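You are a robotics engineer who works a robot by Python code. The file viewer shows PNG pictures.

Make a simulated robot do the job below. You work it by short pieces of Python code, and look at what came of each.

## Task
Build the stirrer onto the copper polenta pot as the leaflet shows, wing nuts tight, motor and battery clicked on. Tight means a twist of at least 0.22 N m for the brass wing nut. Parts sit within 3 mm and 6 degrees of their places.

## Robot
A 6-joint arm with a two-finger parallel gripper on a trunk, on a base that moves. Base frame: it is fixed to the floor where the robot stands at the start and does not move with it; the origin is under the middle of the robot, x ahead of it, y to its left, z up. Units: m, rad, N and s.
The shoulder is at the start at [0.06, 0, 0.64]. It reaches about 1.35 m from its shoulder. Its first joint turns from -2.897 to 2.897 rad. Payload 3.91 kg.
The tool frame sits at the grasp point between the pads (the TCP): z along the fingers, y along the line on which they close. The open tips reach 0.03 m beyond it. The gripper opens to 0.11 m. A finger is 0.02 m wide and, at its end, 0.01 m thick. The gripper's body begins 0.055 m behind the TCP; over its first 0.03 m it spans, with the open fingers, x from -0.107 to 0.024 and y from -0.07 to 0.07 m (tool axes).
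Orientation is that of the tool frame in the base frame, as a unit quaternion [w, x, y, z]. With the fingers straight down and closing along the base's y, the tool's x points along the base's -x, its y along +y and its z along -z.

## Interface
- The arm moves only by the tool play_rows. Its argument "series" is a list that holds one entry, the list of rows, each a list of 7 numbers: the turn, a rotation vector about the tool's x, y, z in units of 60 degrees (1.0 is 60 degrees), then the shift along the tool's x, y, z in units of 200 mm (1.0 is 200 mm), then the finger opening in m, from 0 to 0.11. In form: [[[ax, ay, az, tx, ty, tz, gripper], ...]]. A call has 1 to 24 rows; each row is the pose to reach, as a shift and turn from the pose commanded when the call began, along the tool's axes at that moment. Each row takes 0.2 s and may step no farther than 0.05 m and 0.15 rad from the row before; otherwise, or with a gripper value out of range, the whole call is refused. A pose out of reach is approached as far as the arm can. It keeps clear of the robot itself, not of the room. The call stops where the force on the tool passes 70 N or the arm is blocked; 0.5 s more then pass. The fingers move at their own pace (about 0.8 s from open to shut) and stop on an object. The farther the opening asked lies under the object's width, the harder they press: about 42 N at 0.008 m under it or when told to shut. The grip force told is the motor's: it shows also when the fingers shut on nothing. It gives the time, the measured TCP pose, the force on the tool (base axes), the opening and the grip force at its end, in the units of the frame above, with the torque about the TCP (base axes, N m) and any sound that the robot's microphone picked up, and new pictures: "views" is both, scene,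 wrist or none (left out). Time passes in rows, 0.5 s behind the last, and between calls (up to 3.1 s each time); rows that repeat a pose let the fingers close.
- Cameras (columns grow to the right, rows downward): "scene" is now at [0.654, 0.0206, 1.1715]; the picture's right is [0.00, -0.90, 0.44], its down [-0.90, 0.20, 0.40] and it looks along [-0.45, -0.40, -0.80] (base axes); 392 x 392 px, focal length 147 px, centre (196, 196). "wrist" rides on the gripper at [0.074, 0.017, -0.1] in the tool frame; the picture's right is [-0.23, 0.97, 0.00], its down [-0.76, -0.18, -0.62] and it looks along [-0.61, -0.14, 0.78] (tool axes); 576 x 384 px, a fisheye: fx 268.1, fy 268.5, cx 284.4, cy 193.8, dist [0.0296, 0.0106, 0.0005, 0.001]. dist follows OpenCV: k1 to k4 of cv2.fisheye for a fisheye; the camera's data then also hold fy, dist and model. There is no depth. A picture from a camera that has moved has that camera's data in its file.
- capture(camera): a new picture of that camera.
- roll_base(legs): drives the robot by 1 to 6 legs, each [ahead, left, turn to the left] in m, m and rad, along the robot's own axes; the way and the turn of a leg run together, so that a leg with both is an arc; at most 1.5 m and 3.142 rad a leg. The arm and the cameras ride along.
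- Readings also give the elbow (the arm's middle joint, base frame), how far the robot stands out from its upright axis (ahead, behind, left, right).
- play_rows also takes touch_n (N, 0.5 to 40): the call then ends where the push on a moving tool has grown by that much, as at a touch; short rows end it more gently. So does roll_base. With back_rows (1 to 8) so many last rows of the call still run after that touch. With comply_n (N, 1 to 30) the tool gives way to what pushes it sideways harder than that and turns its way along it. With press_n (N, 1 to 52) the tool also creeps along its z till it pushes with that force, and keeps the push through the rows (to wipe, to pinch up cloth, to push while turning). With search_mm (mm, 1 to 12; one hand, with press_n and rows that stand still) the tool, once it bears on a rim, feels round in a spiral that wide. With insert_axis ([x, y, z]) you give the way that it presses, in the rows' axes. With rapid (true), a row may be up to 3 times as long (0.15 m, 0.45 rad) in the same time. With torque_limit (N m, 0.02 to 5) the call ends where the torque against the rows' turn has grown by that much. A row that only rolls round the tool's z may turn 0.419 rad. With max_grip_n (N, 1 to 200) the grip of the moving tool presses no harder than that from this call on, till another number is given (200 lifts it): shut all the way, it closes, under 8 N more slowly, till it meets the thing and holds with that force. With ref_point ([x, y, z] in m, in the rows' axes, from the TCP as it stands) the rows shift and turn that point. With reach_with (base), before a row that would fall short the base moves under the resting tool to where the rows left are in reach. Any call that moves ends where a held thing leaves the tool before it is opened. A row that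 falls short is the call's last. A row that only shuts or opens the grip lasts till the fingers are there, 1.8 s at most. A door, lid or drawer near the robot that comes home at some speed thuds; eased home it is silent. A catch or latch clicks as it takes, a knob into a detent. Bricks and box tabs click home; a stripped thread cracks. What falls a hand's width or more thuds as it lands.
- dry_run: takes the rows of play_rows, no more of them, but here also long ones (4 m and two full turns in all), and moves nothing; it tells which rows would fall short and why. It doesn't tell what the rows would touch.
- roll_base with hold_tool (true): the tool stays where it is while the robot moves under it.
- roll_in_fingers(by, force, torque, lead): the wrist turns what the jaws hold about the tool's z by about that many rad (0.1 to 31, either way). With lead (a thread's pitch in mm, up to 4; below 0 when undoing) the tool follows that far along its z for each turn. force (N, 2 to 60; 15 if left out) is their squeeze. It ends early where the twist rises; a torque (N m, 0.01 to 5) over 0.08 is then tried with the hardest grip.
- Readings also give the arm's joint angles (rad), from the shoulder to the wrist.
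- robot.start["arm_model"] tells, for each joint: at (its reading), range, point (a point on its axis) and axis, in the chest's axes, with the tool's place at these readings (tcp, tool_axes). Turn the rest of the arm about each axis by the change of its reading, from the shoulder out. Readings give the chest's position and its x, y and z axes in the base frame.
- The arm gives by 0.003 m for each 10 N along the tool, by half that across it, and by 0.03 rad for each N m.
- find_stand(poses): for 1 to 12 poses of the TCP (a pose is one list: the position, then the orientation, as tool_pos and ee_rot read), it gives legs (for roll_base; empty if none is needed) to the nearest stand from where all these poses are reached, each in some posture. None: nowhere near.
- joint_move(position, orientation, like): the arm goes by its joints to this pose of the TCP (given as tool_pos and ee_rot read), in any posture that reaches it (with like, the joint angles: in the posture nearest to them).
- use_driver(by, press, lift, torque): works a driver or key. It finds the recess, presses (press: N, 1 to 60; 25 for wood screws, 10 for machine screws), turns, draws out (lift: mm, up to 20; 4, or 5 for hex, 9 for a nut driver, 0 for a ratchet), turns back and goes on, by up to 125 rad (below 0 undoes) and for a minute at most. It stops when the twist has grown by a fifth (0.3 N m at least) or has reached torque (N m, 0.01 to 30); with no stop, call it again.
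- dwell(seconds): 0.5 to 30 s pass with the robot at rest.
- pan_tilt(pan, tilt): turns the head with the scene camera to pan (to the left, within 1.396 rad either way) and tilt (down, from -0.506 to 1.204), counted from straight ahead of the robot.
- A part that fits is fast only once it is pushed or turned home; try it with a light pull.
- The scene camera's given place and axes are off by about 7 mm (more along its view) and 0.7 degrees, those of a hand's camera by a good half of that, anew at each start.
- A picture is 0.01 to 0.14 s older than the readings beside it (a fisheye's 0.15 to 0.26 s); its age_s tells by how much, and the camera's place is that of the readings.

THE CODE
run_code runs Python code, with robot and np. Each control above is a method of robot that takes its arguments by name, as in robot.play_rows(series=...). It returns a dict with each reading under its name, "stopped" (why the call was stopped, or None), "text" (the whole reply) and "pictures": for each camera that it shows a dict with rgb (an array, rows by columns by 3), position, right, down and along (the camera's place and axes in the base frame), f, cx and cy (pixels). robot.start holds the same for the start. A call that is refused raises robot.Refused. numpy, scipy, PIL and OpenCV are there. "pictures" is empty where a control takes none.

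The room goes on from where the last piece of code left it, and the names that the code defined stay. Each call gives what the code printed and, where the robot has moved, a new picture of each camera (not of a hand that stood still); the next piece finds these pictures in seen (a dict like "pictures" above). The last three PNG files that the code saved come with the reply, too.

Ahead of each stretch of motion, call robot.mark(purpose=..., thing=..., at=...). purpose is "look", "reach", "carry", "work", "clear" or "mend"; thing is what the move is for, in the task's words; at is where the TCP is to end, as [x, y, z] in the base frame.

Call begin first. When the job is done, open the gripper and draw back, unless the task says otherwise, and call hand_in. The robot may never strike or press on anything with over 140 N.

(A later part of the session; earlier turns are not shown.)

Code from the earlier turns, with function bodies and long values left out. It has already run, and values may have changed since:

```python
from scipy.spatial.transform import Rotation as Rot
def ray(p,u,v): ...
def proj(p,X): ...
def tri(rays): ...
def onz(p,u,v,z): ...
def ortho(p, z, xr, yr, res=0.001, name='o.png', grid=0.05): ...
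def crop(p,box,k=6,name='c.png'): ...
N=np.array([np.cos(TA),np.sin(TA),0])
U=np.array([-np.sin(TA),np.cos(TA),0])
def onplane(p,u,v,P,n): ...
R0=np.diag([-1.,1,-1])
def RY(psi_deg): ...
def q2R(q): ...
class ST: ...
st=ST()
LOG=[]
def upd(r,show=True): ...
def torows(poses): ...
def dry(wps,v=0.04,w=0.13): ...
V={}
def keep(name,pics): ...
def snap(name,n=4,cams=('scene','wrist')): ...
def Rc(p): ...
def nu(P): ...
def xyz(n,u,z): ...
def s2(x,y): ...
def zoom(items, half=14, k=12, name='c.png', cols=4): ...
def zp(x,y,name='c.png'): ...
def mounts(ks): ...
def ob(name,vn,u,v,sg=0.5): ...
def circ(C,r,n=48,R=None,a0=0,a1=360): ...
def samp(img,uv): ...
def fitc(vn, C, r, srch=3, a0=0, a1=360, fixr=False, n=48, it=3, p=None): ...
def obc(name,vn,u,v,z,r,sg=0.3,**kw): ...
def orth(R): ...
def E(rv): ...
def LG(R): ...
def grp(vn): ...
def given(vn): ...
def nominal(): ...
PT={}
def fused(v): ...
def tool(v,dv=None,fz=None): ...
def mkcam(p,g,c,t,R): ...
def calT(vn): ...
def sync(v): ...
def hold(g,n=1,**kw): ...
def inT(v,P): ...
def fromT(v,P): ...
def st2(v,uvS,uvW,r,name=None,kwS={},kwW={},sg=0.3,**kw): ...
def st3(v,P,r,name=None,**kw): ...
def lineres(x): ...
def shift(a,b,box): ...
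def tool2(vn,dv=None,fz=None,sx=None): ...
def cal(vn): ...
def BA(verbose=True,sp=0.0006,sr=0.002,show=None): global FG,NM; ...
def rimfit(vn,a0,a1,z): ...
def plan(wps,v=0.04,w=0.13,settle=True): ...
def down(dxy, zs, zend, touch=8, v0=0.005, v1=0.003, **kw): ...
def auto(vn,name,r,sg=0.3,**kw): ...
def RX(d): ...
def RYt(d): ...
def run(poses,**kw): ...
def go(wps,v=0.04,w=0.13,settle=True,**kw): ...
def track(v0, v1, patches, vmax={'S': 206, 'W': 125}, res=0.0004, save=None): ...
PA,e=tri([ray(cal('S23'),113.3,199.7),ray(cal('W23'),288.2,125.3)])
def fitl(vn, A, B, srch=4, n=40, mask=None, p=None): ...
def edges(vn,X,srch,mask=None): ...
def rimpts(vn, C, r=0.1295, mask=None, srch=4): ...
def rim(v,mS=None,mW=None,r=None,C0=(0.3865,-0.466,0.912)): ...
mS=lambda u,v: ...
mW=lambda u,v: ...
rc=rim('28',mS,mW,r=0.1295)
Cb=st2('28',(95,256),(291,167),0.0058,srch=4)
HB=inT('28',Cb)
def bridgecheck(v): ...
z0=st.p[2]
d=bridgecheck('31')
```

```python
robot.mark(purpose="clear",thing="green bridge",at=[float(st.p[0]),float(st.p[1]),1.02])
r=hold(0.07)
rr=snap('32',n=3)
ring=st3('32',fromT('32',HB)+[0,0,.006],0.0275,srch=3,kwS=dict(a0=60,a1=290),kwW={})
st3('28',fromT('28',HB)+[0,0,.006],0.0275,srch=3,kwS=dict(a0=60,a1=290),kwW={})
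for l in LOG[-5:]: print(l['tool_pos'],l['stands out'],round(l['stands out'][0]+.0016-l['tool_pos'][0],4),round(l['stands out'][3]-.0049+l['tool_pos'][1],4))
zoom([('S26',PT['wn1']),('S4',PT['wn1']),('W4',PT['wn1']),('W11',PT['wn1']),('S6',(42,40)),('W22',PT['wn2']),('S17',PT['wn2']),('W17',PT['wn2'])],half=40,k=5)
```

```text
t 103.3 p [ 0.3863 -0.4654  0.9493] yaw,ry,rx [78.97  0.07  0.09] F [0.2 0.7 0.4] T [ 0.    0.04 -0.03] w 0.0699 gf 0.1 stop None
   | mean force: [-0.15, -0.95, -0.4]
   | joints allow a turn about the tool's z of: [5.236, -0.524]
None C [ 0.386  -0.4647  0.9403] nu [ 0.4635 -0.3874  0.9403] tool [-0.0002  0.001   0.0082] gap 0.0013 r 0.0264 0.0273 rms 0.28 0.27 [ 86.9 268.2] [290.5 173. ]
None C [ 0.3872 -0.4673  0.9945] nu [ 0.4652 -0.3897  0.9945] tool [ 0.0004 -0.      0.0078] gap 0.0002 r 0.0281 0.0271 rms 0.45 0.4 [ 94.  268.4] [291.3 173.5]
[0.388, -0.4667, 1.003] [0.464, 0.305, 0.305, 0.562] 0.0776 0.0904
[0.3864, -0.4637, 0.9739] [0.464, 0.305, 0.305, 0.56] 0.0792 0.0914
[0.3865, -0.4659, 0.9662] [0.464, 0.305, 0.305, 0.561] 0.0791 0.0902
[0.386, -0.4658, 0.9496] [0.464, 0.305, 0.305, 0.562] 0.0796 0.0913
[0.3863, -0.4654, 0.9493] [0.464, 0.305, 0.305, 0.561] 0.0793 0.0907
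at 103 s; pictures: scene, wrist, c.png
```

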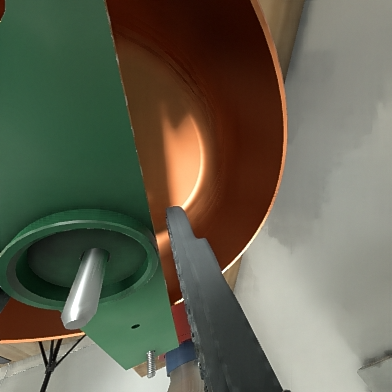

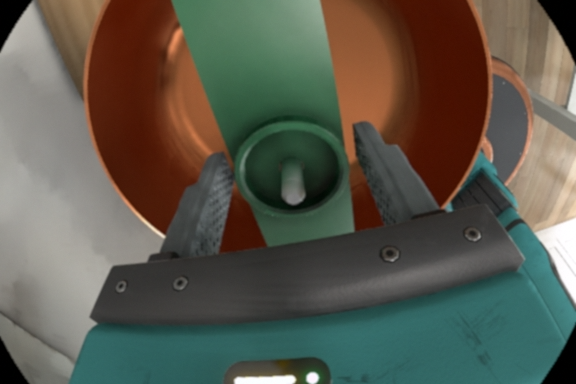

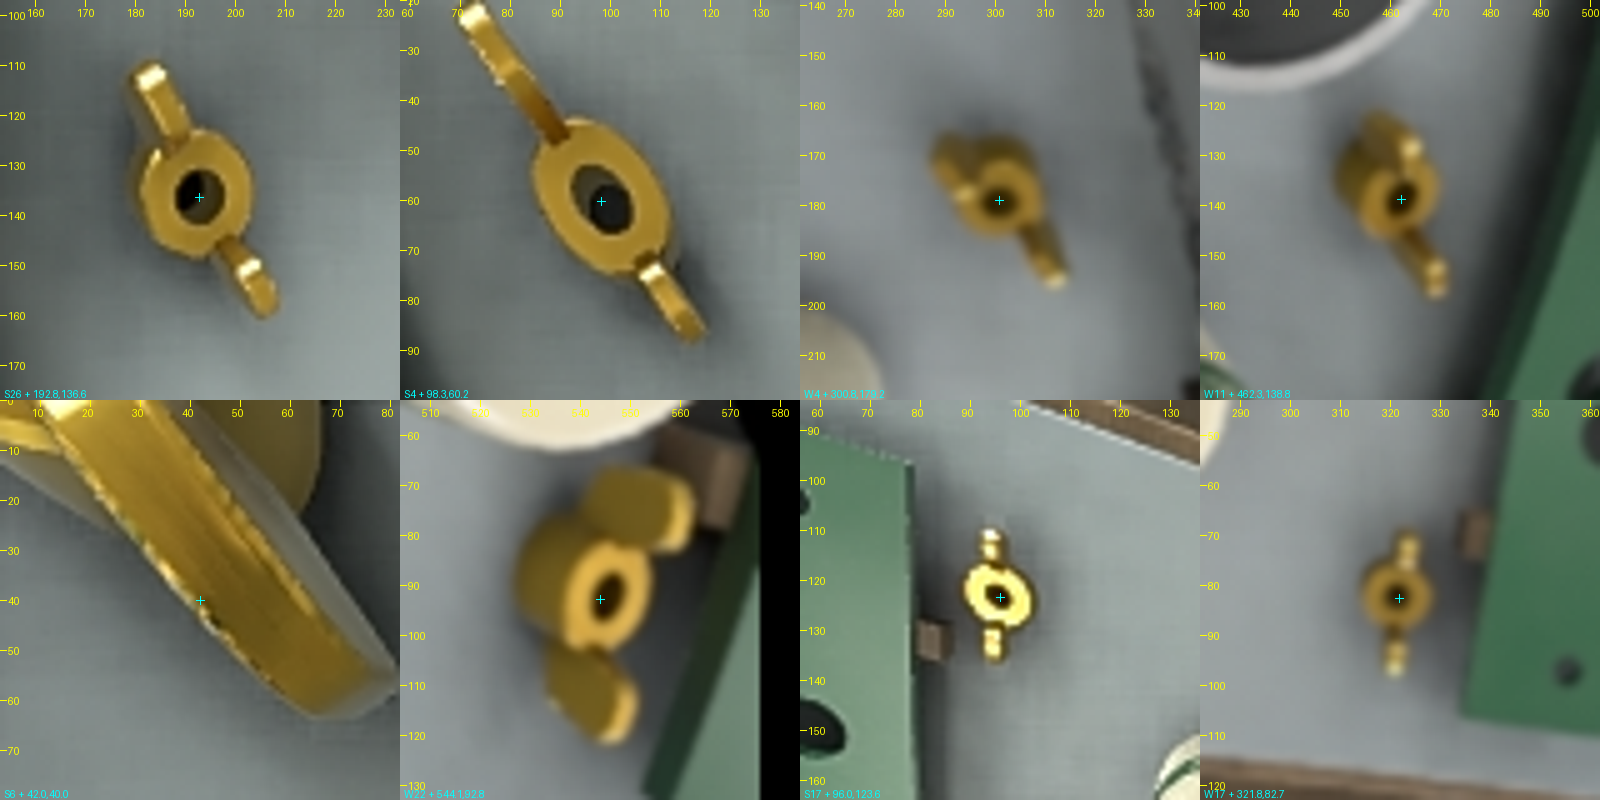

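```python
def az(v): return np.degrees(np.arctan2(v[1],v[0]))
for nm,vn,a,b in [('wn1','S26',(182,109.3),(207,160)),('wn1','S4',(71.5,20),(117.5,88)),('wn1','W4',(288.5,165.5),(313,196.5)),('wn2','S17',(94,109.5),(94.8,136)),('wn2','W17',(324,69.5),(320.8,98))]:
    A=onz(cal(vn),*a,0.830);B=onz(cal(vn),*b,0.830); print(nm,vn,np.linalg.norm(A-B),az(A-B)%180,(A+B)/2,PT[nm])
print(fitc('S26',PT['wn1'],0.01,3)[:3],fitc('S4',PT['wn1'],0.01,3)[:3])
a=np.radians(92); nn=np.array([-np.sin(a),np.cos(a),0]); dd=np.array([np.cos(a),np.sin(a),0]); c0=onz(cal('W22'),545.8,92.4,PT['wn2'][2])
for uv in [(540,77),(545,66.5),(557,67),(561,75),(559,83),(548,81),(533,105),(535,113),(545,121),(549.5,113),(543,103)]:
    X=onplane(cal('W22'),*uv,c0-0.002*nn,nn)-c0; print(uv,round(X@dd,4),round(X[2],4))
```

```text
wn1 S26 0.042137379126549905 106.40364547953028 [ 0.4379 -0.0086  0.83  ] [ 0.4374 -0.0088  0.8237]
wn1 S4 0.04218237024836907 106.41156497801249 [ 0.4379 -0.0086  0.83  ] [ 0.4374 -0.0088  0.8237]
wn1 W4 0.04836083848045791 100.070639665146 [ 0.4368 -0.0099  0.83  ] [ 0.4374 -0.0088  0.8237]
wn2 S17 0.04112543204804497 81.43551975191764 [0.4388 0.0934 0.83  ] [0.4395 0.0924 0.8231]
wn2 W17 0.04181624758972421 81.73926727845331 [0.4396 0.0925 0.83  ] [0.4395 0.0924 0.8231]
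(array([ 0.4372, -0.0082,  0.8237]), np.float64(0.00920363441587462), 0.33292728641764213) (array([ 0.4376, -0.0088,  0.8237]), np.float64(0.009036278256419825), 0.2781205331777139)
(540, 77) -0.0102 -0.0064
(545, 66.5) -0.0197 -0.0024
(557, 67) -0.0229 0.0095
(561, 75) -0.0187 0.0142
(559, 83) -0.0126 0.0134
(548, 81) -0.0101 0.0024
(533, 105) 0.0146 -0.0101
(535, 113) 0.02 -0.0064
(545, 121) 0.0209 0.0062
(549.5, 113) 0.0127 0.0092
(543, 103) 0.0082 0.0006
at 103 s; pictures: none, as the robot has not moved
```

```python
sync('32'); p0=st.p.copy(); wn=PT['wn1']
robot.mark(purpose="reach",thing="brass wing nut",at=[float(wn[0]),float(wn[1]),0.8435])
r=go([(p0+[0,0,0.05],None,0.07),(xyz(.455,-.32,1.015),None,0.06),(xyz(.435,-.1,.99),RY(80),0.04),(xyz(.432,.055,.93),RY(80),0.032),([wn[0],wn[1],0.88],RY(80),0.032)],v=0.04)
rr=snap('33',n=4)
C=st3('33',wn,0.004,'wn1',srch=3)
def nutov(C,a,down=0.0125):
    dd=np.array([np.cos(np.radians(a)),np.sin(np.radians(a)),0])
    return [circ(C,.004,12),circ(C,.0092,24),circ(C-[0,0,down],.0092,24),np.array([C+s_*r_*dd+[0,0,h] for s_ in (-1,1) for r_,h in [(.008,0),(.0125,.0105),(.017,.0115),(.021,.007),(.02,-.004)]])]
zoom([('S33',C,nutov(C,106.4)),('W33',C,nutov(C,106.4))],half=44,k=9)
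```

```text
t 108.1 p [ 0.4376 -0.0092  0.878 ] yaw,ry,rx [79.93  0.25 -0.06] F [ 0.2  0.2 -0.2] T [0.02 0.02 0.02] w 0.0316 gf 0.0 stop None
   | joints allow a turn about the tool's z of: [4.363, -1.571]
wn1 C [ 0.4362 -0.009   0.8226] nu [0.4307 0.0699 0.8226] tool [-0.0001  0.0013  0.0553] gap 0.0001 r 0.0042 0.0041 rms 0.11 0.15 [108.  208.1] [291.2 131.8]
at 108 s; pictures: scene, wrist, c.png
```

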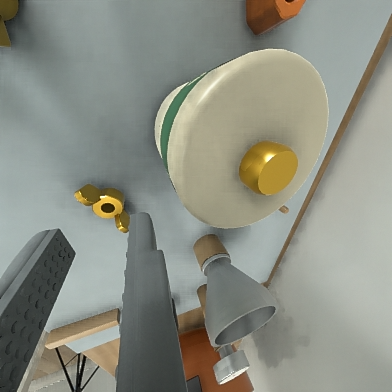

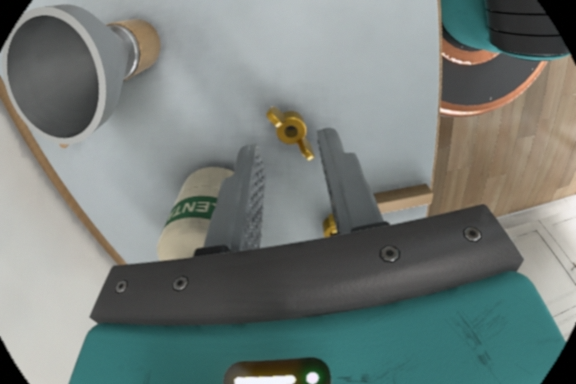

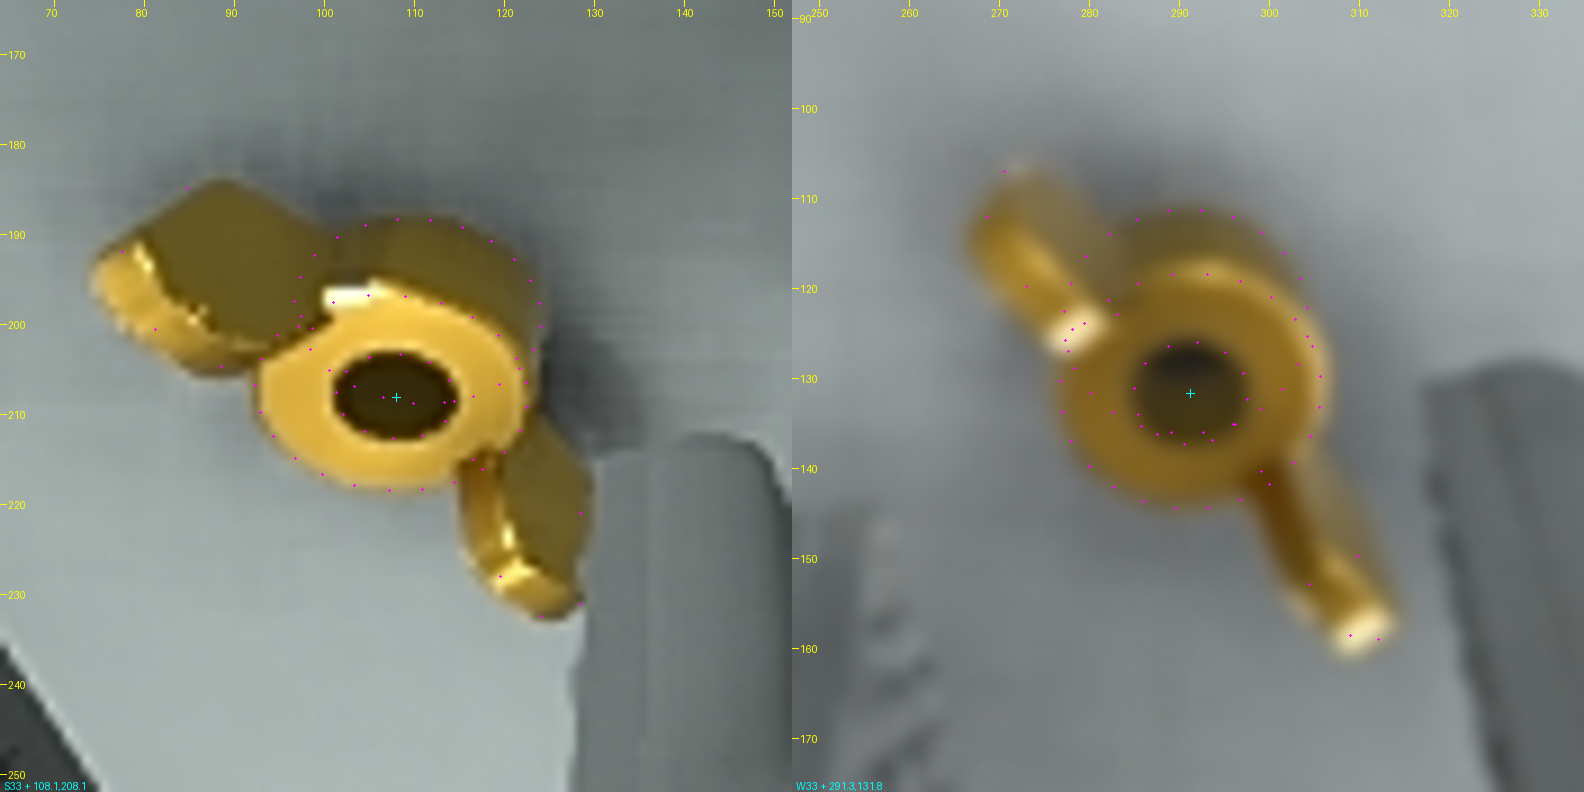

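```python
auto('W33','funnel0',.0255,srch=4); 
sync('33')
r=go([([C[0],C[1],C[2]+0.020],RY(80),0.030)],v=0.016)
r=hold(0.008)
rr=snap('34',n=3); Cn=st3('34',fromT('34',[0,0,.02]),0.004,srch=4); HN=inT('34',Cn)
assert 0.016<st.w<0.021
SA=PA.copy()
robot.mark(purpose="carry",thing="brass wing nut",at=[float(SA[0]),float(SA[1]),0.98])
sync('34'); p0=st.p.copy(); R=RY(122); tg=SA+[0,0,0.030+0.0125]-R@HN
wps=[(p0+[0,0,0.06],None,None),(xyz(.435,-.03,.99),RY(95),None),(xyz(.455,-.2,1.02),RY(118),None),(tg,R,None)]
dry(wps)
r=go(wps,v=0.035)
rr=snap('35',n=4); print(r['stands out'],r['stands out'][0]+0.0016-st.p[0],r['joint angles'])
Cn=st3('35',fromT('35',HN),0.004,srch=3); HN=inT('35',Cn)
P=st3('35',SA,0.004,srch=3)
ov=nutov(Cn,148.4)+[circ(P,.004,12)]
zoom([('S35',(105,222),ov),('W35',(290,142),ov)],half=56,k=7)
```

```text
funnel0 W33 d [ 3.33 -3.78] r 0.0255 rms 0.17
t 109.3 p [ 0.4365 -0.0089  0.8446] yaw,ry,rx [79.93  0.25 -0.06] F [-0.8  0.3 -0.6] T [-0.02  0.   -0.02] w 0.0316 gf 0.2 stop None
   | joints allow a turn about the tool's z of: [4.363, -1.571]
t 109.9 p [ 0.4362 -0.0089  0.8443] yaw,ry,rx [79.93  0.34 -0.13] F [0.2 0.8 0. ] T [0.03 0.   0.01] w 0.0176 gf 37.0 stop None
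   | mean force: [0.27, -0.29, 0.08]
   | joints allow a turn about the tool's z of: [4.363, -1.571]
None C [ 0.4364 -0.0084  0.8242] nu [0.4307 0.0705 0.8242] tool [-0.0013  0.      0.0193] gap 0.0 r 0.0043 0.0042 rms 0.16 0.19 [ 98.  246.1] [291.3 163.7]
14 rows; every row is in reach
t 113.7 p [ 0.416  -0.318   1.0093] yaw,ry,rx [122.    -0.47   0.13] F [-0.1  0.1 -0.4] T [ 0.02  0.01 -0.02] w 0.0176 gf 37.3 stop None
   | joints allow a turn about the tool's z of: [5.76, 0.0]
[0.476, 0.305, 0.305, 0.416] 0.06159999999999999 [0.735, -0.202, 0.0, 1.885, 0.007, 1.452, -2.864]
None C [ 0.415  -0.317   0.9893] nu [ 0.4654 -0.2369  0.9893] tool [-0.0019  0.0003  0.02  ] gap 0.0004 r 0.0043 0.0042 rms 0.11 0.15 [ 96.2 244.4] [291.4 163.6]
None C [ 0.4144 -0.3164  0.9472] nu [ 0.4647 -0.2364  0.9472] tool [-0.0029  0.0009  0.0621] gap 0.0006 r 0.0031 0.0046 rms 0.2 0.5 [108.2 199.7] [290.6 131. ]
at 114 s; pictures: scene, wrist, c.png
```

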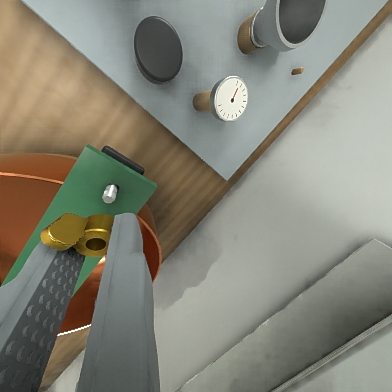

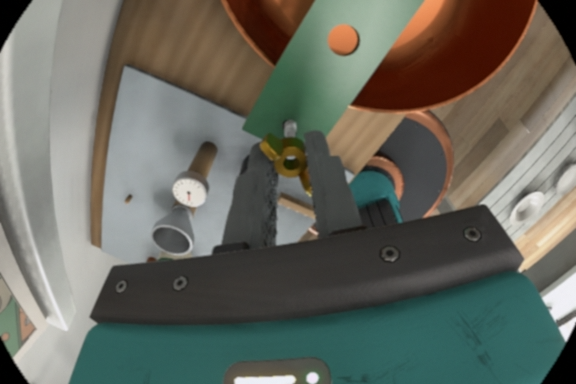

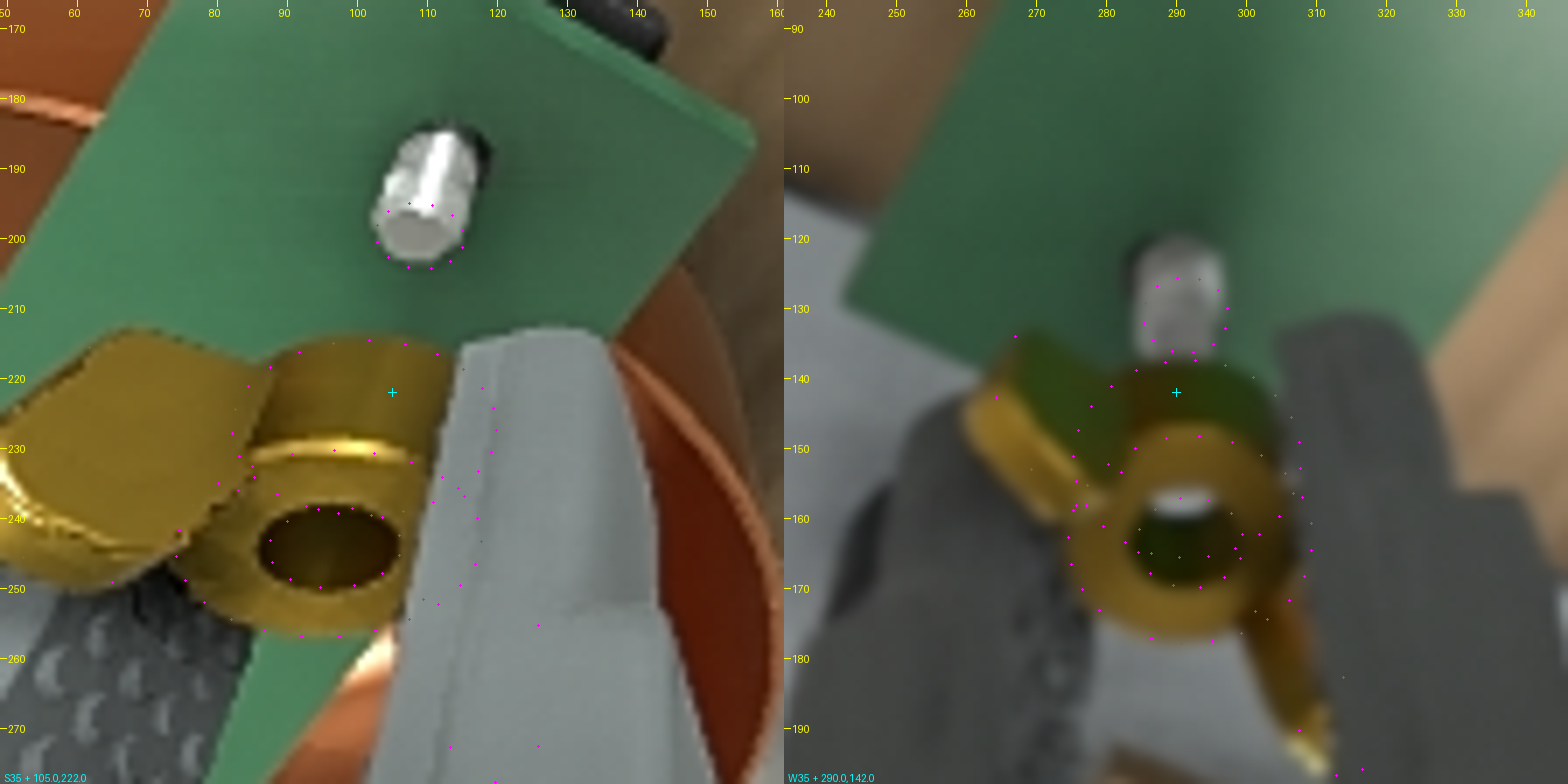

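```python
print([(k,V[k]['head']) for k in V if k[0]=='S'])
print(shift(V['S34'],V['S35'],(100,262,135,380)),shift(V['S34'],V['S35'],(30,270,75,380)),shift(V['W34'],V['W35'],(455,215,490,250)))
P,e=tri([ray(cal('S35'),108.2,199.7),ray(cal('W35'),289.7,133.3)]); print(P,nu(P),e,P-Cn)
```

```text
[('S1', (-1.201, 0.463)), ('S0', (-0.459, 0.463)), ('S2', (-1.203, 0.463)), ('S3', (-0.318, 0.545)), ('S4', (-0.318, 0.545)), ('S5', (-0.318, 0.545)), ('S6', (-0.318, 0.545)), ('S7', (-0.318, 0.545)), ('S8', (-0.318, 0.545)), ('S9', (-0.318, 0.545)), ('S10', (-0.318, 0.545)), ('S11', (-0.318, 0.545)), ('S12', (-0.318, 0.545)), ('S13', (-0.318, 0.545)), ('S14', (-0.318, 0.545)), ('S15', (-0.318, 0.545)), ('S16', (-0.318, 0.545)), ('S17', (-0.318, 0.545)), ('S18', (-0.318, 0.545)), ('S19', (-0.318, 0.545)), ('S20', (-0.318, 0.545)), ('S21', (-0.318, 0.545)), ('S22', (-0.318, 0.545)), ('S23', (-0.318, 0.545)), ('S24', (-0.318, 0.545)), ('S25', (-0.318, 0.545)), ('S26', (-0.318, 0.545)), ('S27', (-0.318, 0.545)), ('S28', (-0.318, 0.545)), ('S29', (-0.318, 0.545)), ('S30', (-0.318, 0.545)), ('S31', (-0.318, 0.545)), ('S32', (-0.318, 0.545)), ('S33', (-0.318, 0.545)), ('S34', (-0.318, 0.545)), ('S35', (-0.318, 0.545))]
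[5.3456 0.7692] [-7.3104 10.8061] [-0.7228 -0.1628]
[ 0.4145 -0.3154  0.9488] [ 0.4646 -0.2354  0.9488] [0.0007, 0.0007] [-0.0005  0.0017 -0.0405]
at 114 s; pictures: none, as the robot has not moved
```

```python
zoom([('S34',(108,235)),('S35',(108,235)),('W34',(298,155)),('W35',(298,155))],half=40,k=10,cols=2)
```

```text
at 114 s; pictures: c.png
```

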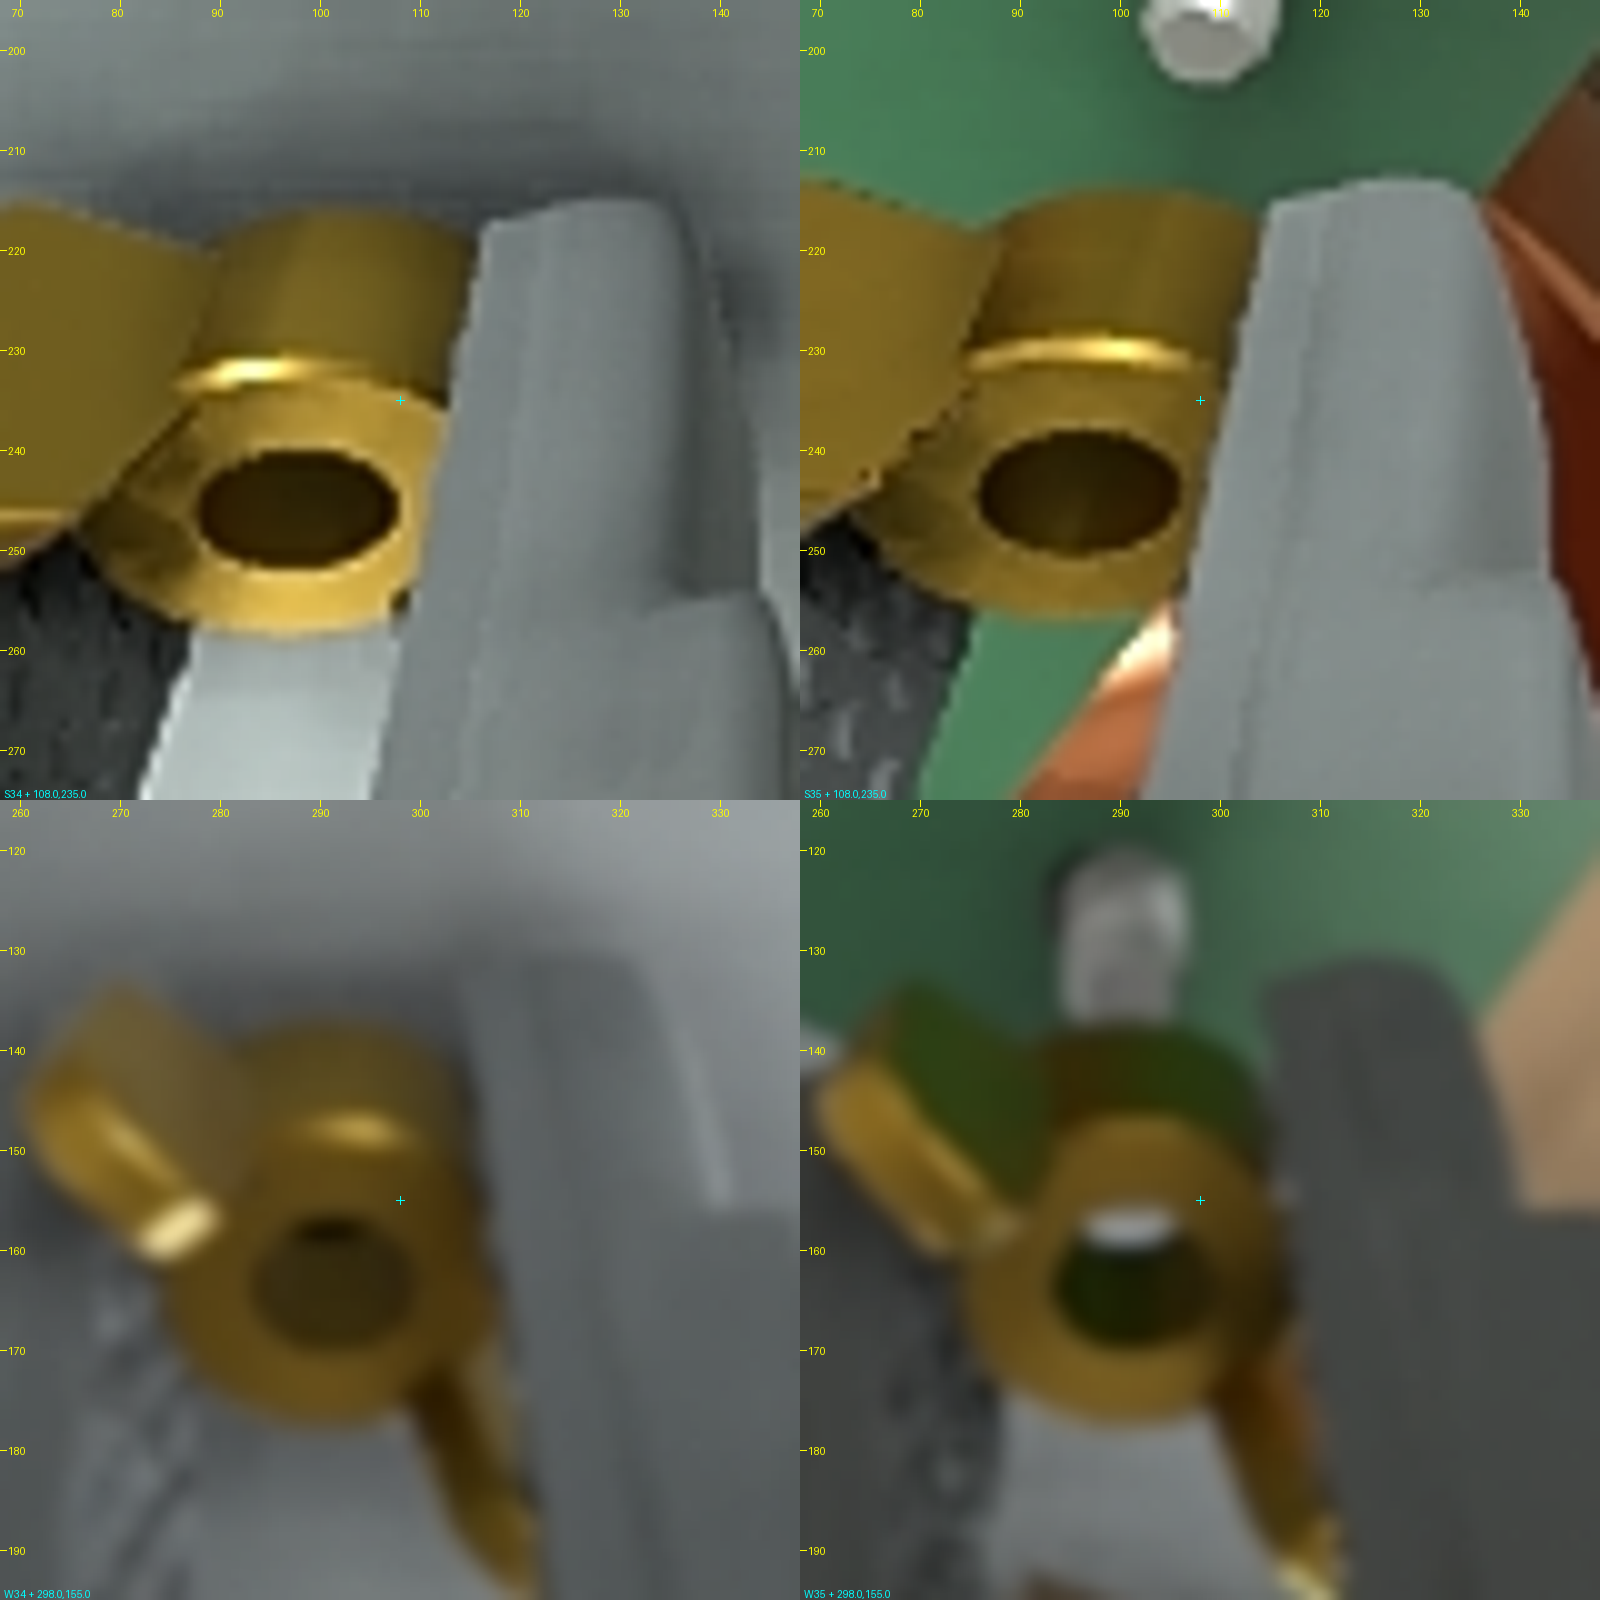

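```python
P,e=tri([ray(cal('S35'),108.2,199.7),ray(cal('W35'),289.7,132.7)]); PA2=P.copy(); ZB=0.9343
sync('35'); R=RY(122); tg=P+[0,0,0.003+0.0125]-R@HN
r=go([(tg,R,None)],v=0.016)
rr=snap('36',n=4)
sh_=track('35','36',[('S',xyz(.466,-.219,ZB),.036,.010),('W',xyz(.464,-.304,ZB),.014,.014)],save='a.png')
Cn=st3('36',fromT('36',HN),0.004,srch=3); d=PA2+sh_-Cn; print(d)
ov=[circ(Cn,.004,12),circ(Cn-[0,0,.0125],.0092,24),circ(PA2+sh_-[0,0,.0137],.0045,16)]
zoom([('S36',(105,222),ov),('W36',(290,142),ov)],half=40,k=10)
```

```text
t 115.4 p [ 0.4155 -0.3172  0.9832] yaw,ry,rx [122.     0.25   0.27] F [-0.4 -0.1  0. ] T [ 0.   -0.02  0.03] w 0.0176 gf 37.8 stop None
   | joints allow a turn about the tool's z of: [5.76, 0.0]
  track S dn,du [0.0001 0.0006] err 0.275 frac 0.7
  track W dn,du [0.0006 0.0003] err 0.136 frac 1.0
shift [ 0.0004  0.0002 -0.0008] nu [ 0.0003  0.0002 -0.0008]
None C [ 0.4142 -0.3157  0.963 ] nu [ 0.4644 -0.2357  0.963 ] tool [-0.0019  0.0003  0.0201] gap 0.0004 r 0.0043 0.0041 rms 0.12 0.11 [ 96.2 244.4] [291.3 163.6]
[ 0.0007  0.0002 -0.0153]
at 115 s; pictures: scene, wrist, a.png, c.png
```

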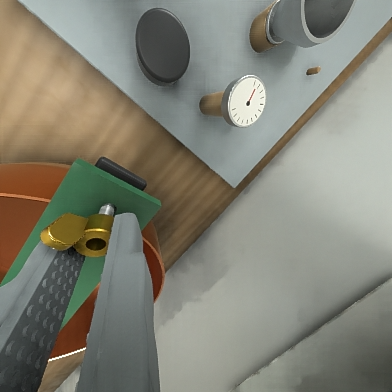

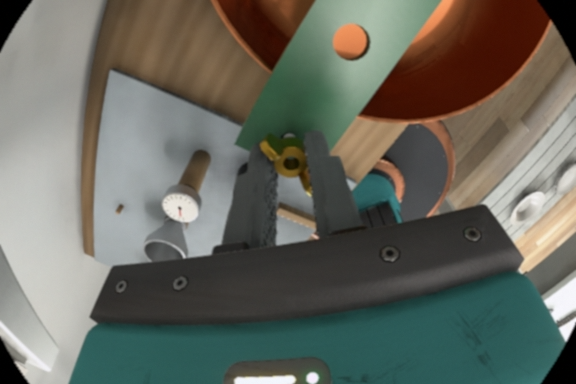

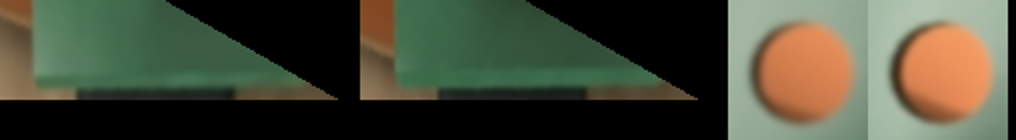

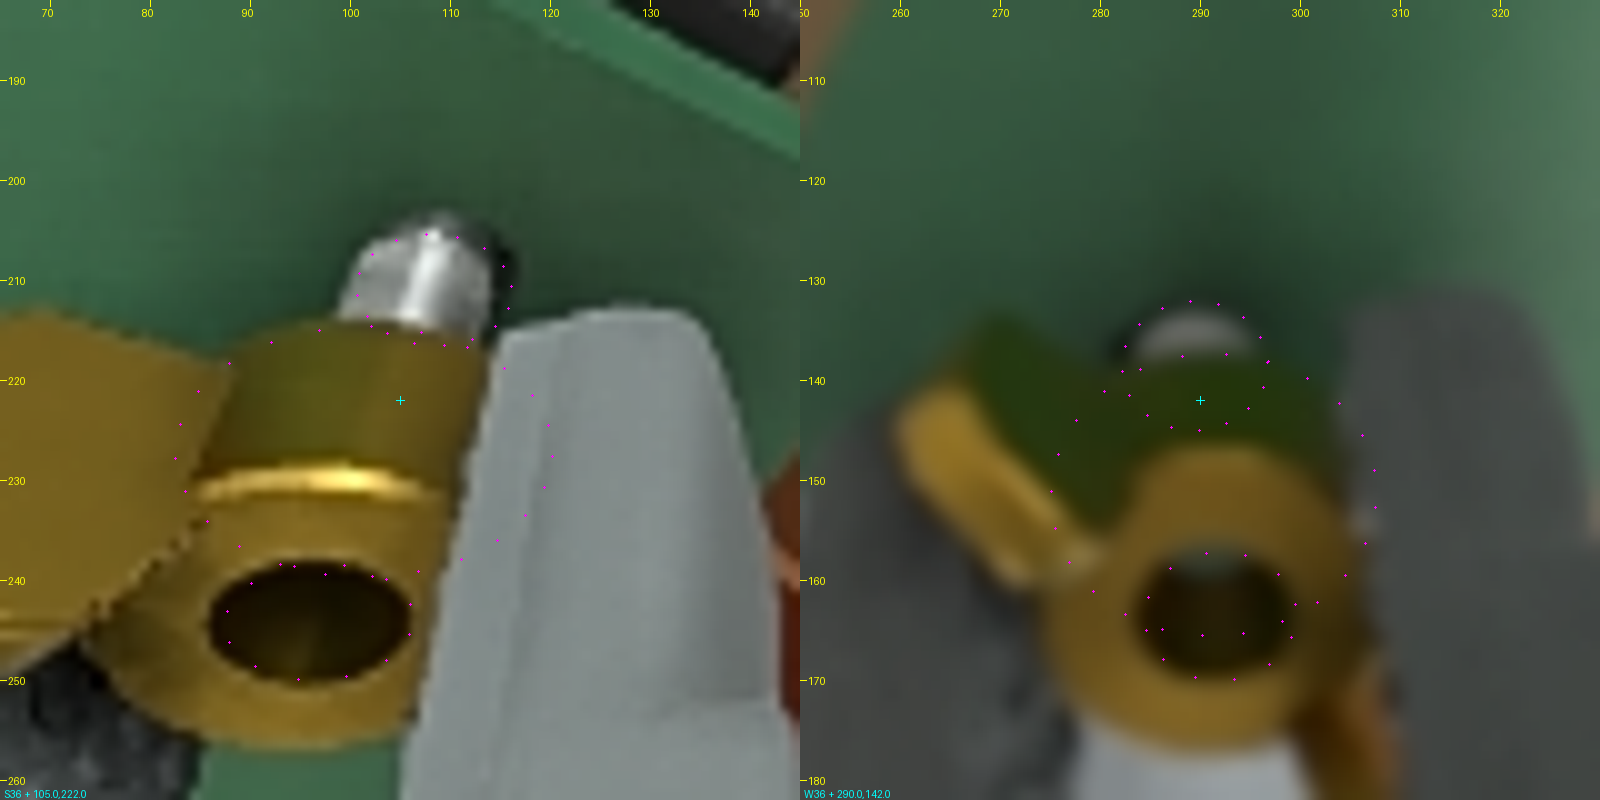

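```python
sync('36'); z0=st.p[2]
r=down(d*0.7,z0-0.002,z0-0.016,touch=5,v0=0.001,v1=0.0015); print(z0-st.p[2])
rr=snap('37',n=4)
sh2=track('35','37',[('S',xyz(.466,-.219,ZB),.036,.010),('W',xyz(.464,-.304,ZB),.014,.014)])
Cn=st3('37',fromT('37',HN),0.004,srch=3); d=PA2+sh2-Cn; print(d)
ov=[circ(Cn,.004,12),circ(Cn-[0,0,.0125],.0092,24),circ(PA2+sh2-[0,0,.0137],.0045,16)]
zoom([('S37',(105,222),ov),('W37',(290,142),ov)],half=40,k=10)
```

```text
t 118.3 p [ 0.4152 -0.3178  0.9702] yaw,ry,rx [122.     0.4    0.22] F [-1.4 -0.1  0.3] T [-0.02  0.04  0.  ] w 0.0172 gf 36.9 stop stopped in row 12: the force on the tool changed by as much as was asked; the commanded pose now lies on the row's line, as far along as the tool got
   | joints allow a turn about the tool's z of: [5.76, 0.0]
   | stopped in row 12: the force on the tool changed by as much as was asked; the commanded pose now lies on the row's line, as far along as the tool got
0.012862420572502864
  track S dn,du [-0.0003  0.0008] err 0.36 frac 0.48
  track W dn,du [ 0.0006 -0.0009] err 0.197 frac 1.0
shift [-0.0001 -0.0007 -0.0023] nu [ 0.0001 -0.0007 -0.0023]
None C [ 0.4139 -0.3159  0.9497] nu [ 0.4642 -0.236   0.9497] tool [-0.0019  0.0003  0.0207] gap 0.0004 r 0.0031 0.0031 rms 0.16 0.1 [ 96.7 243.4] [291.2 162.9]
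[ 0.0005 -0.0004 -0.0036]
at 118 s; pictures: scene, wrist, c.png
```

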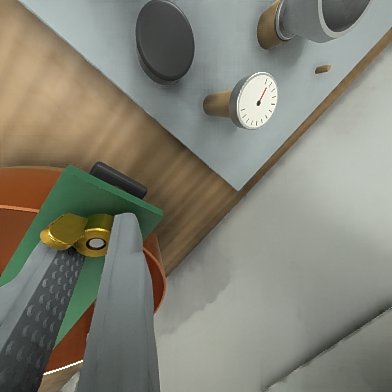

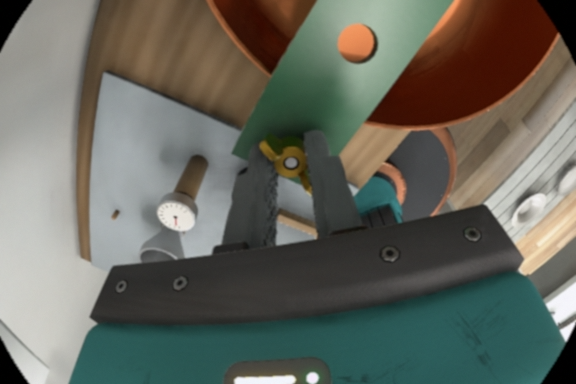

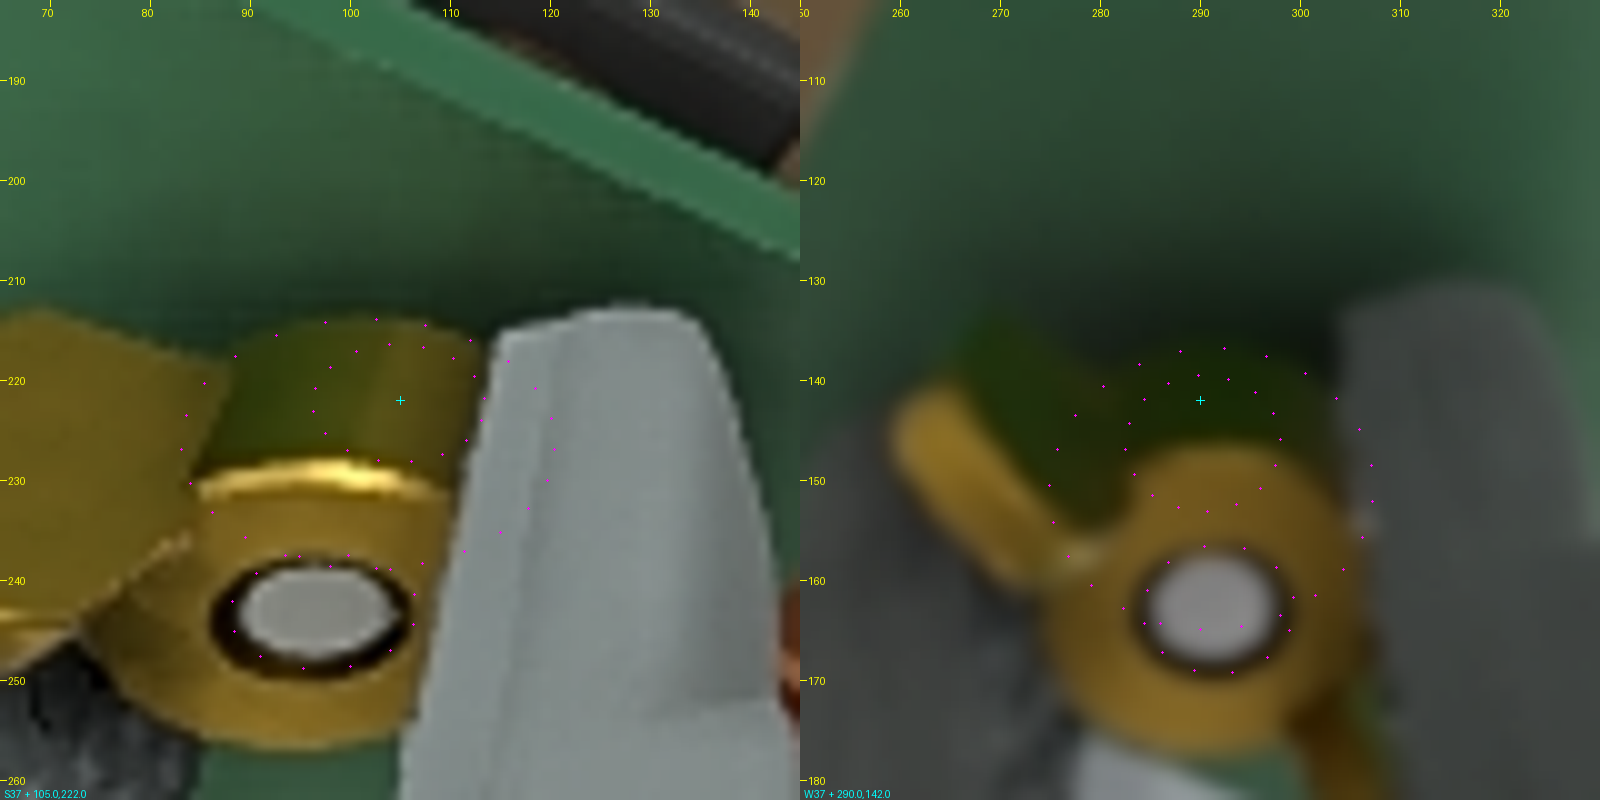

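```python
robot.mark(purpose="work",thing="brass wing nut",at=[float(x) for x in st.p])
def yaw(): return Rot.from_matrix(st.R@R0.T).as_euler('zyx',degrees=True)[0]
def turn(deg,step=7,ref=(0,0,0.02),dz=0.0,g=None,**kw):
    n=int(np.ceil(abs(deg)/step)); g=st.g if g is None else g
    rows=[[0,0,deg*(i+1)/n/60,0,0,dz*(i+1)/n/0.2,float(g)] for i in range(n)]; st.g=g
    return upd(robot.play_rows(series=[rows],ref_point=[float(x) for x in ref],**kw))
r=turn(55,ref=(-0.0016,0.0001,0.02),press_n=4,torque_limit=0.3); print(r['stands out'])
rr=snap('38',n=4)
zoom([('S37',(100,238)),('S38',(100,238)),('W37',(290,160)),('W38',(290,160))],half=20,k=10)
```

```text
t 120.4 p [ 0.4147 -0.3172  0.9717] yaw,ry,rx [67.16  0.06  0.1 ] F [1.  0.  3.3] T [ 0.04 -0.07  0.05] w 0.0172 gf 36.6 stop None
   | joints allow a turn about the tool's z of: [4.887, -1.047]
[0.502, 0.305, 0.305, 0.404]
at 120 s; pictures: scene, wrist, c.png
```

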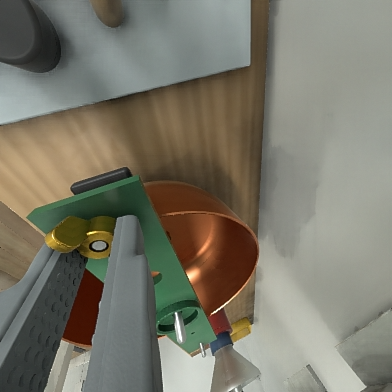

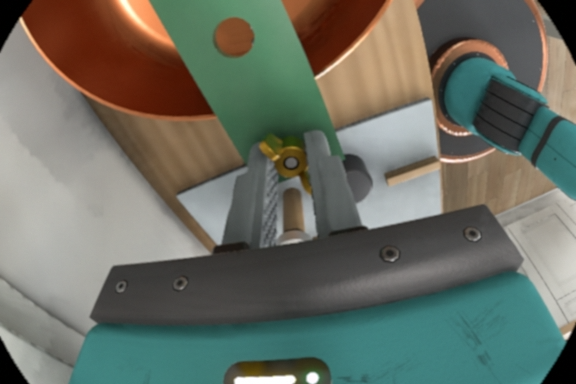

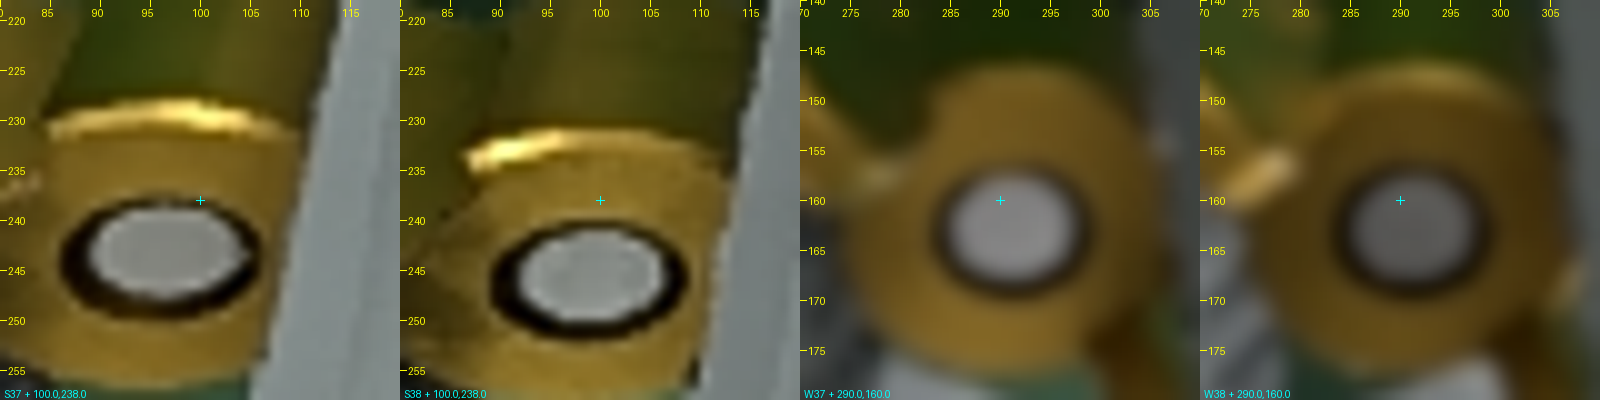

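```python
def orbit_pts(rho=0.0125,a=0.01,b=0.0055):
    pts=[(0,-(b+rho))]
    for k,(sx,sy) in enumerate([(1,-1),(1,1),(-1,1),(-1,-1)]):
        for t in np.radians(np.linspace(-90+90*k,90*k,20)): pts.append((sx*a+rho*np.cos(t),sy*b+rho*np.sin(t)))
    pts.append(pts[0]); pts=np.array(pts); S=np.r_[0,np.cumsum(np.linalg.norm(np.diff(pts,axis=0),axis=1))]
    return pts,S/S[-1],S[-1]
OP,OS,OL=orbit_pts(); WO=0.042
def orb(ax,R,z,s_):
    f=s_%1; q=np.array([np.interp(f,OS,OP[:,0]),np.interp(f,OS,OP[:,1])+WO/2+0.0055,0]); p=np.array(ax)+R@q; p[2]=z; return p
def orb_s(ax,R,s0,s1):
    ss=np.linspace(s0,s1,400); return ss[np.argmin([np.linalg.norm((orb(ax,R,0,x)-st.p)[:2]) for x in ss])]
sync('38'); AX=fromT('38',[-0.0016,0.0001,0.02]); print(AX,OL)
RO=RY(88); ZO=st.p[2]+0.001; p0=st.p.copy(); y0=yaw()
ps=[(p0+[0,0,.001],st.R,0.028)]
for i in (1,2,3): ps.append((p0+(orb(AX,RO,ZO,0)-p0)*i/3,RY(y0+(88-y0)*i/3),WO))
r=run(ps)
st.p,st.R=ps[-1][0].copy(),RO
sO=0.68
r=run([(orb(AX,RO,ZO,x),RO,WO) for x in np.linspace(0,sO,25)[1:]],touch_n=5)
rr=snap('39',n=4)
zoom([('S39',AX),('W39',AX)],half=56,k=7)
```

```text
[ 0.4146 -0.3153  0.9505] 0.14051745107274502
t 121.6 p [ 0.4064 -0.3143  0.9689] yaw,ry,rx [88.06  0.25 -0.24] F [-0.8 -0.3 -1.1] T [ 0.    0.03 -0.01] w 0.0424 gf 0.2 stop None
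   | joints allow a turn about the tool's z of: [5.236, -0.698]
t 126.8 p [ 0.3801 -0.292   0.9708] yaw,ry,rx [87.89  0.49 -0.32] F [-1.2 -1.3 -1.5] T [-0.05  0.04 -0.06] w 0.0422 gf 0.1 stop None
   | joints allow a turn about the tool's z of: [5.236, -0.698]
at 127 s; pictures: scene, wrist, c.png
```

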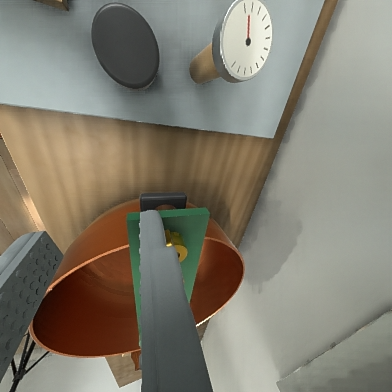

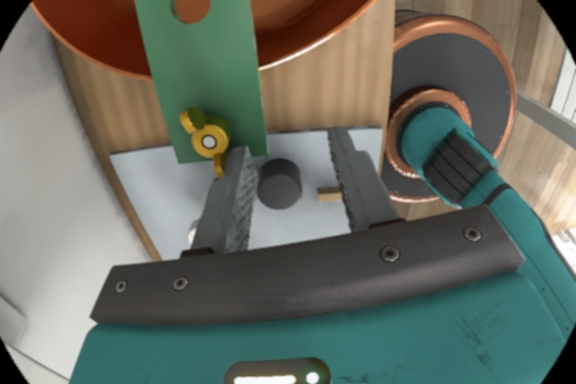

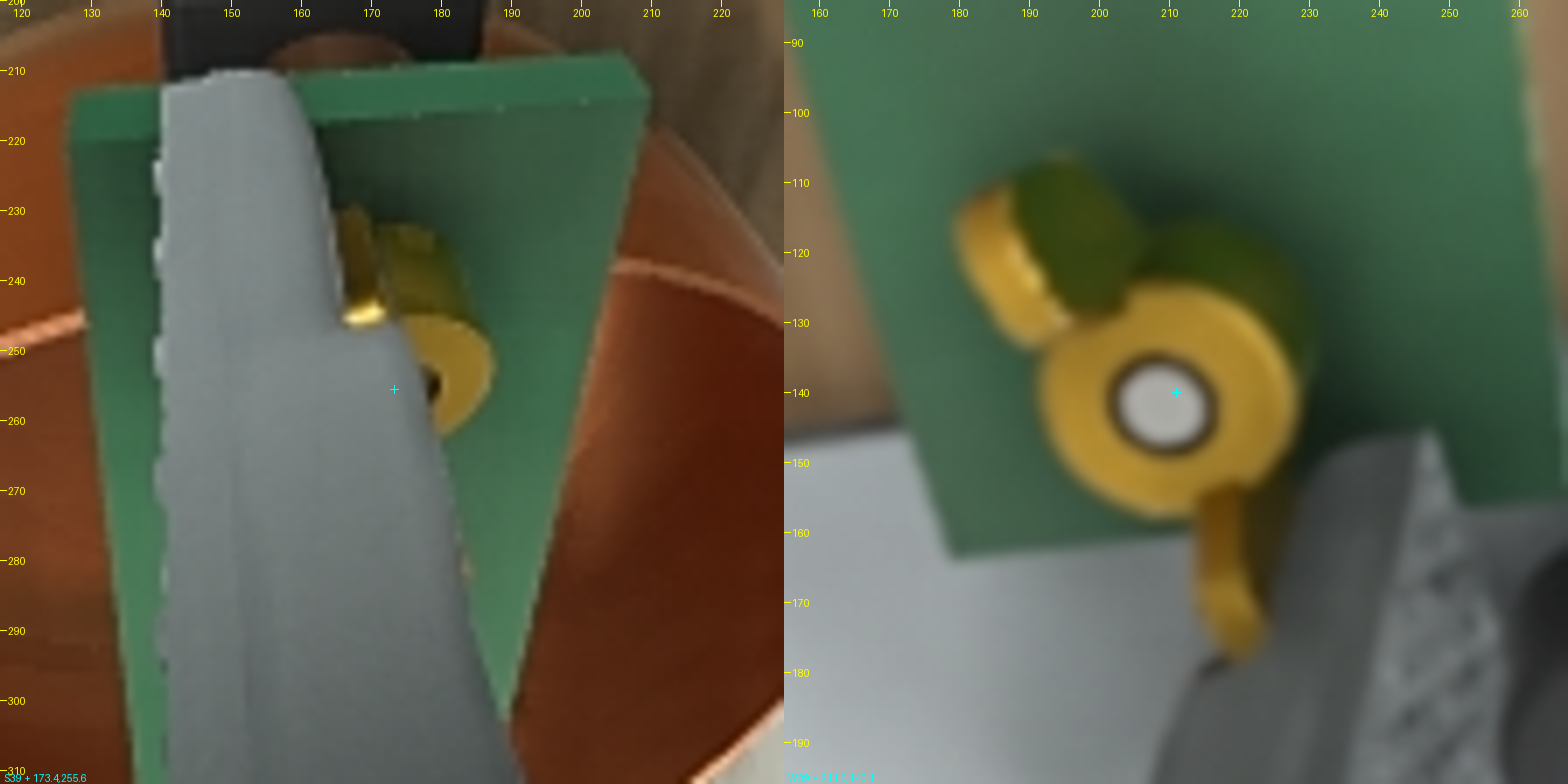

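```python
def spin(ax,R,z,s0,ds=0.5,calls=4,touch=5):
    for k in range(calls):
        st.p,st.R=orb(ax,R,z,s0),R
        r=run([(orb(ax,R,z,x),R,WO) for x in np.linspace(s0,s0+ds,25)[1:]],touch_n=touch)
        if r['stopped']: return orb_s(ax,R,s0-0.05,s0+ds),True
        s0+=ds
    return s0,False
sO,hit=spin(AX,RO,ZO,sO); print(sO,hit)
rr=snap('40',n=4)
zoom([('S40',AX),('W40',AX)],half=56,k=7)
```

```text
t 132.0 p [ 0.3985 -0.3363  0.9699] yaw,ry,rx [88.06  0.25 -0.24] F [1.2 0.8 0.6] T [ 0.04 -0.02 -0.01] w 0.0424 gf 0.6 stop None
   | joints allow a turn about the tool's z of: [5.236, -0.698]
t 137.3 p [ 0.3779 -0.2925  0.9691] yaw,ry,rx [87.89  0.33 -0.32] F [-1.3 -1.1 -0.4] T [-0.01  0.07 -0.07] w 0.0419 gf 0.0 stop None
   | joints allow a turn about the tool's z of: [5.236, -0.698]
t 142.4 p [ 0.3973 -0.3365  0.9695] yaw,ry,rx [88.06  0.25 -0.24] F [0.6 0.3 0.6] T [ 0.03 -0.08  0.03] w 0.0425 gf 1.1 stop None
   | joints allow a turn about the tool's z of: [5.236, -0.698]
t 147.7 p [ 0.3788 -0.2914  0.9696] yaw,ry,rx [88.06  0.33 -0.32] F [-1.2 -1.  -0.3] T [-0.02  0.03 -0.06] w 0.0421 gf 0.0 stop None
   | joints allow a turn about the tool's z of: [5.236, -0.698]
2.68 False
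at 148 s; pictures: scene, wrist, c.png
```

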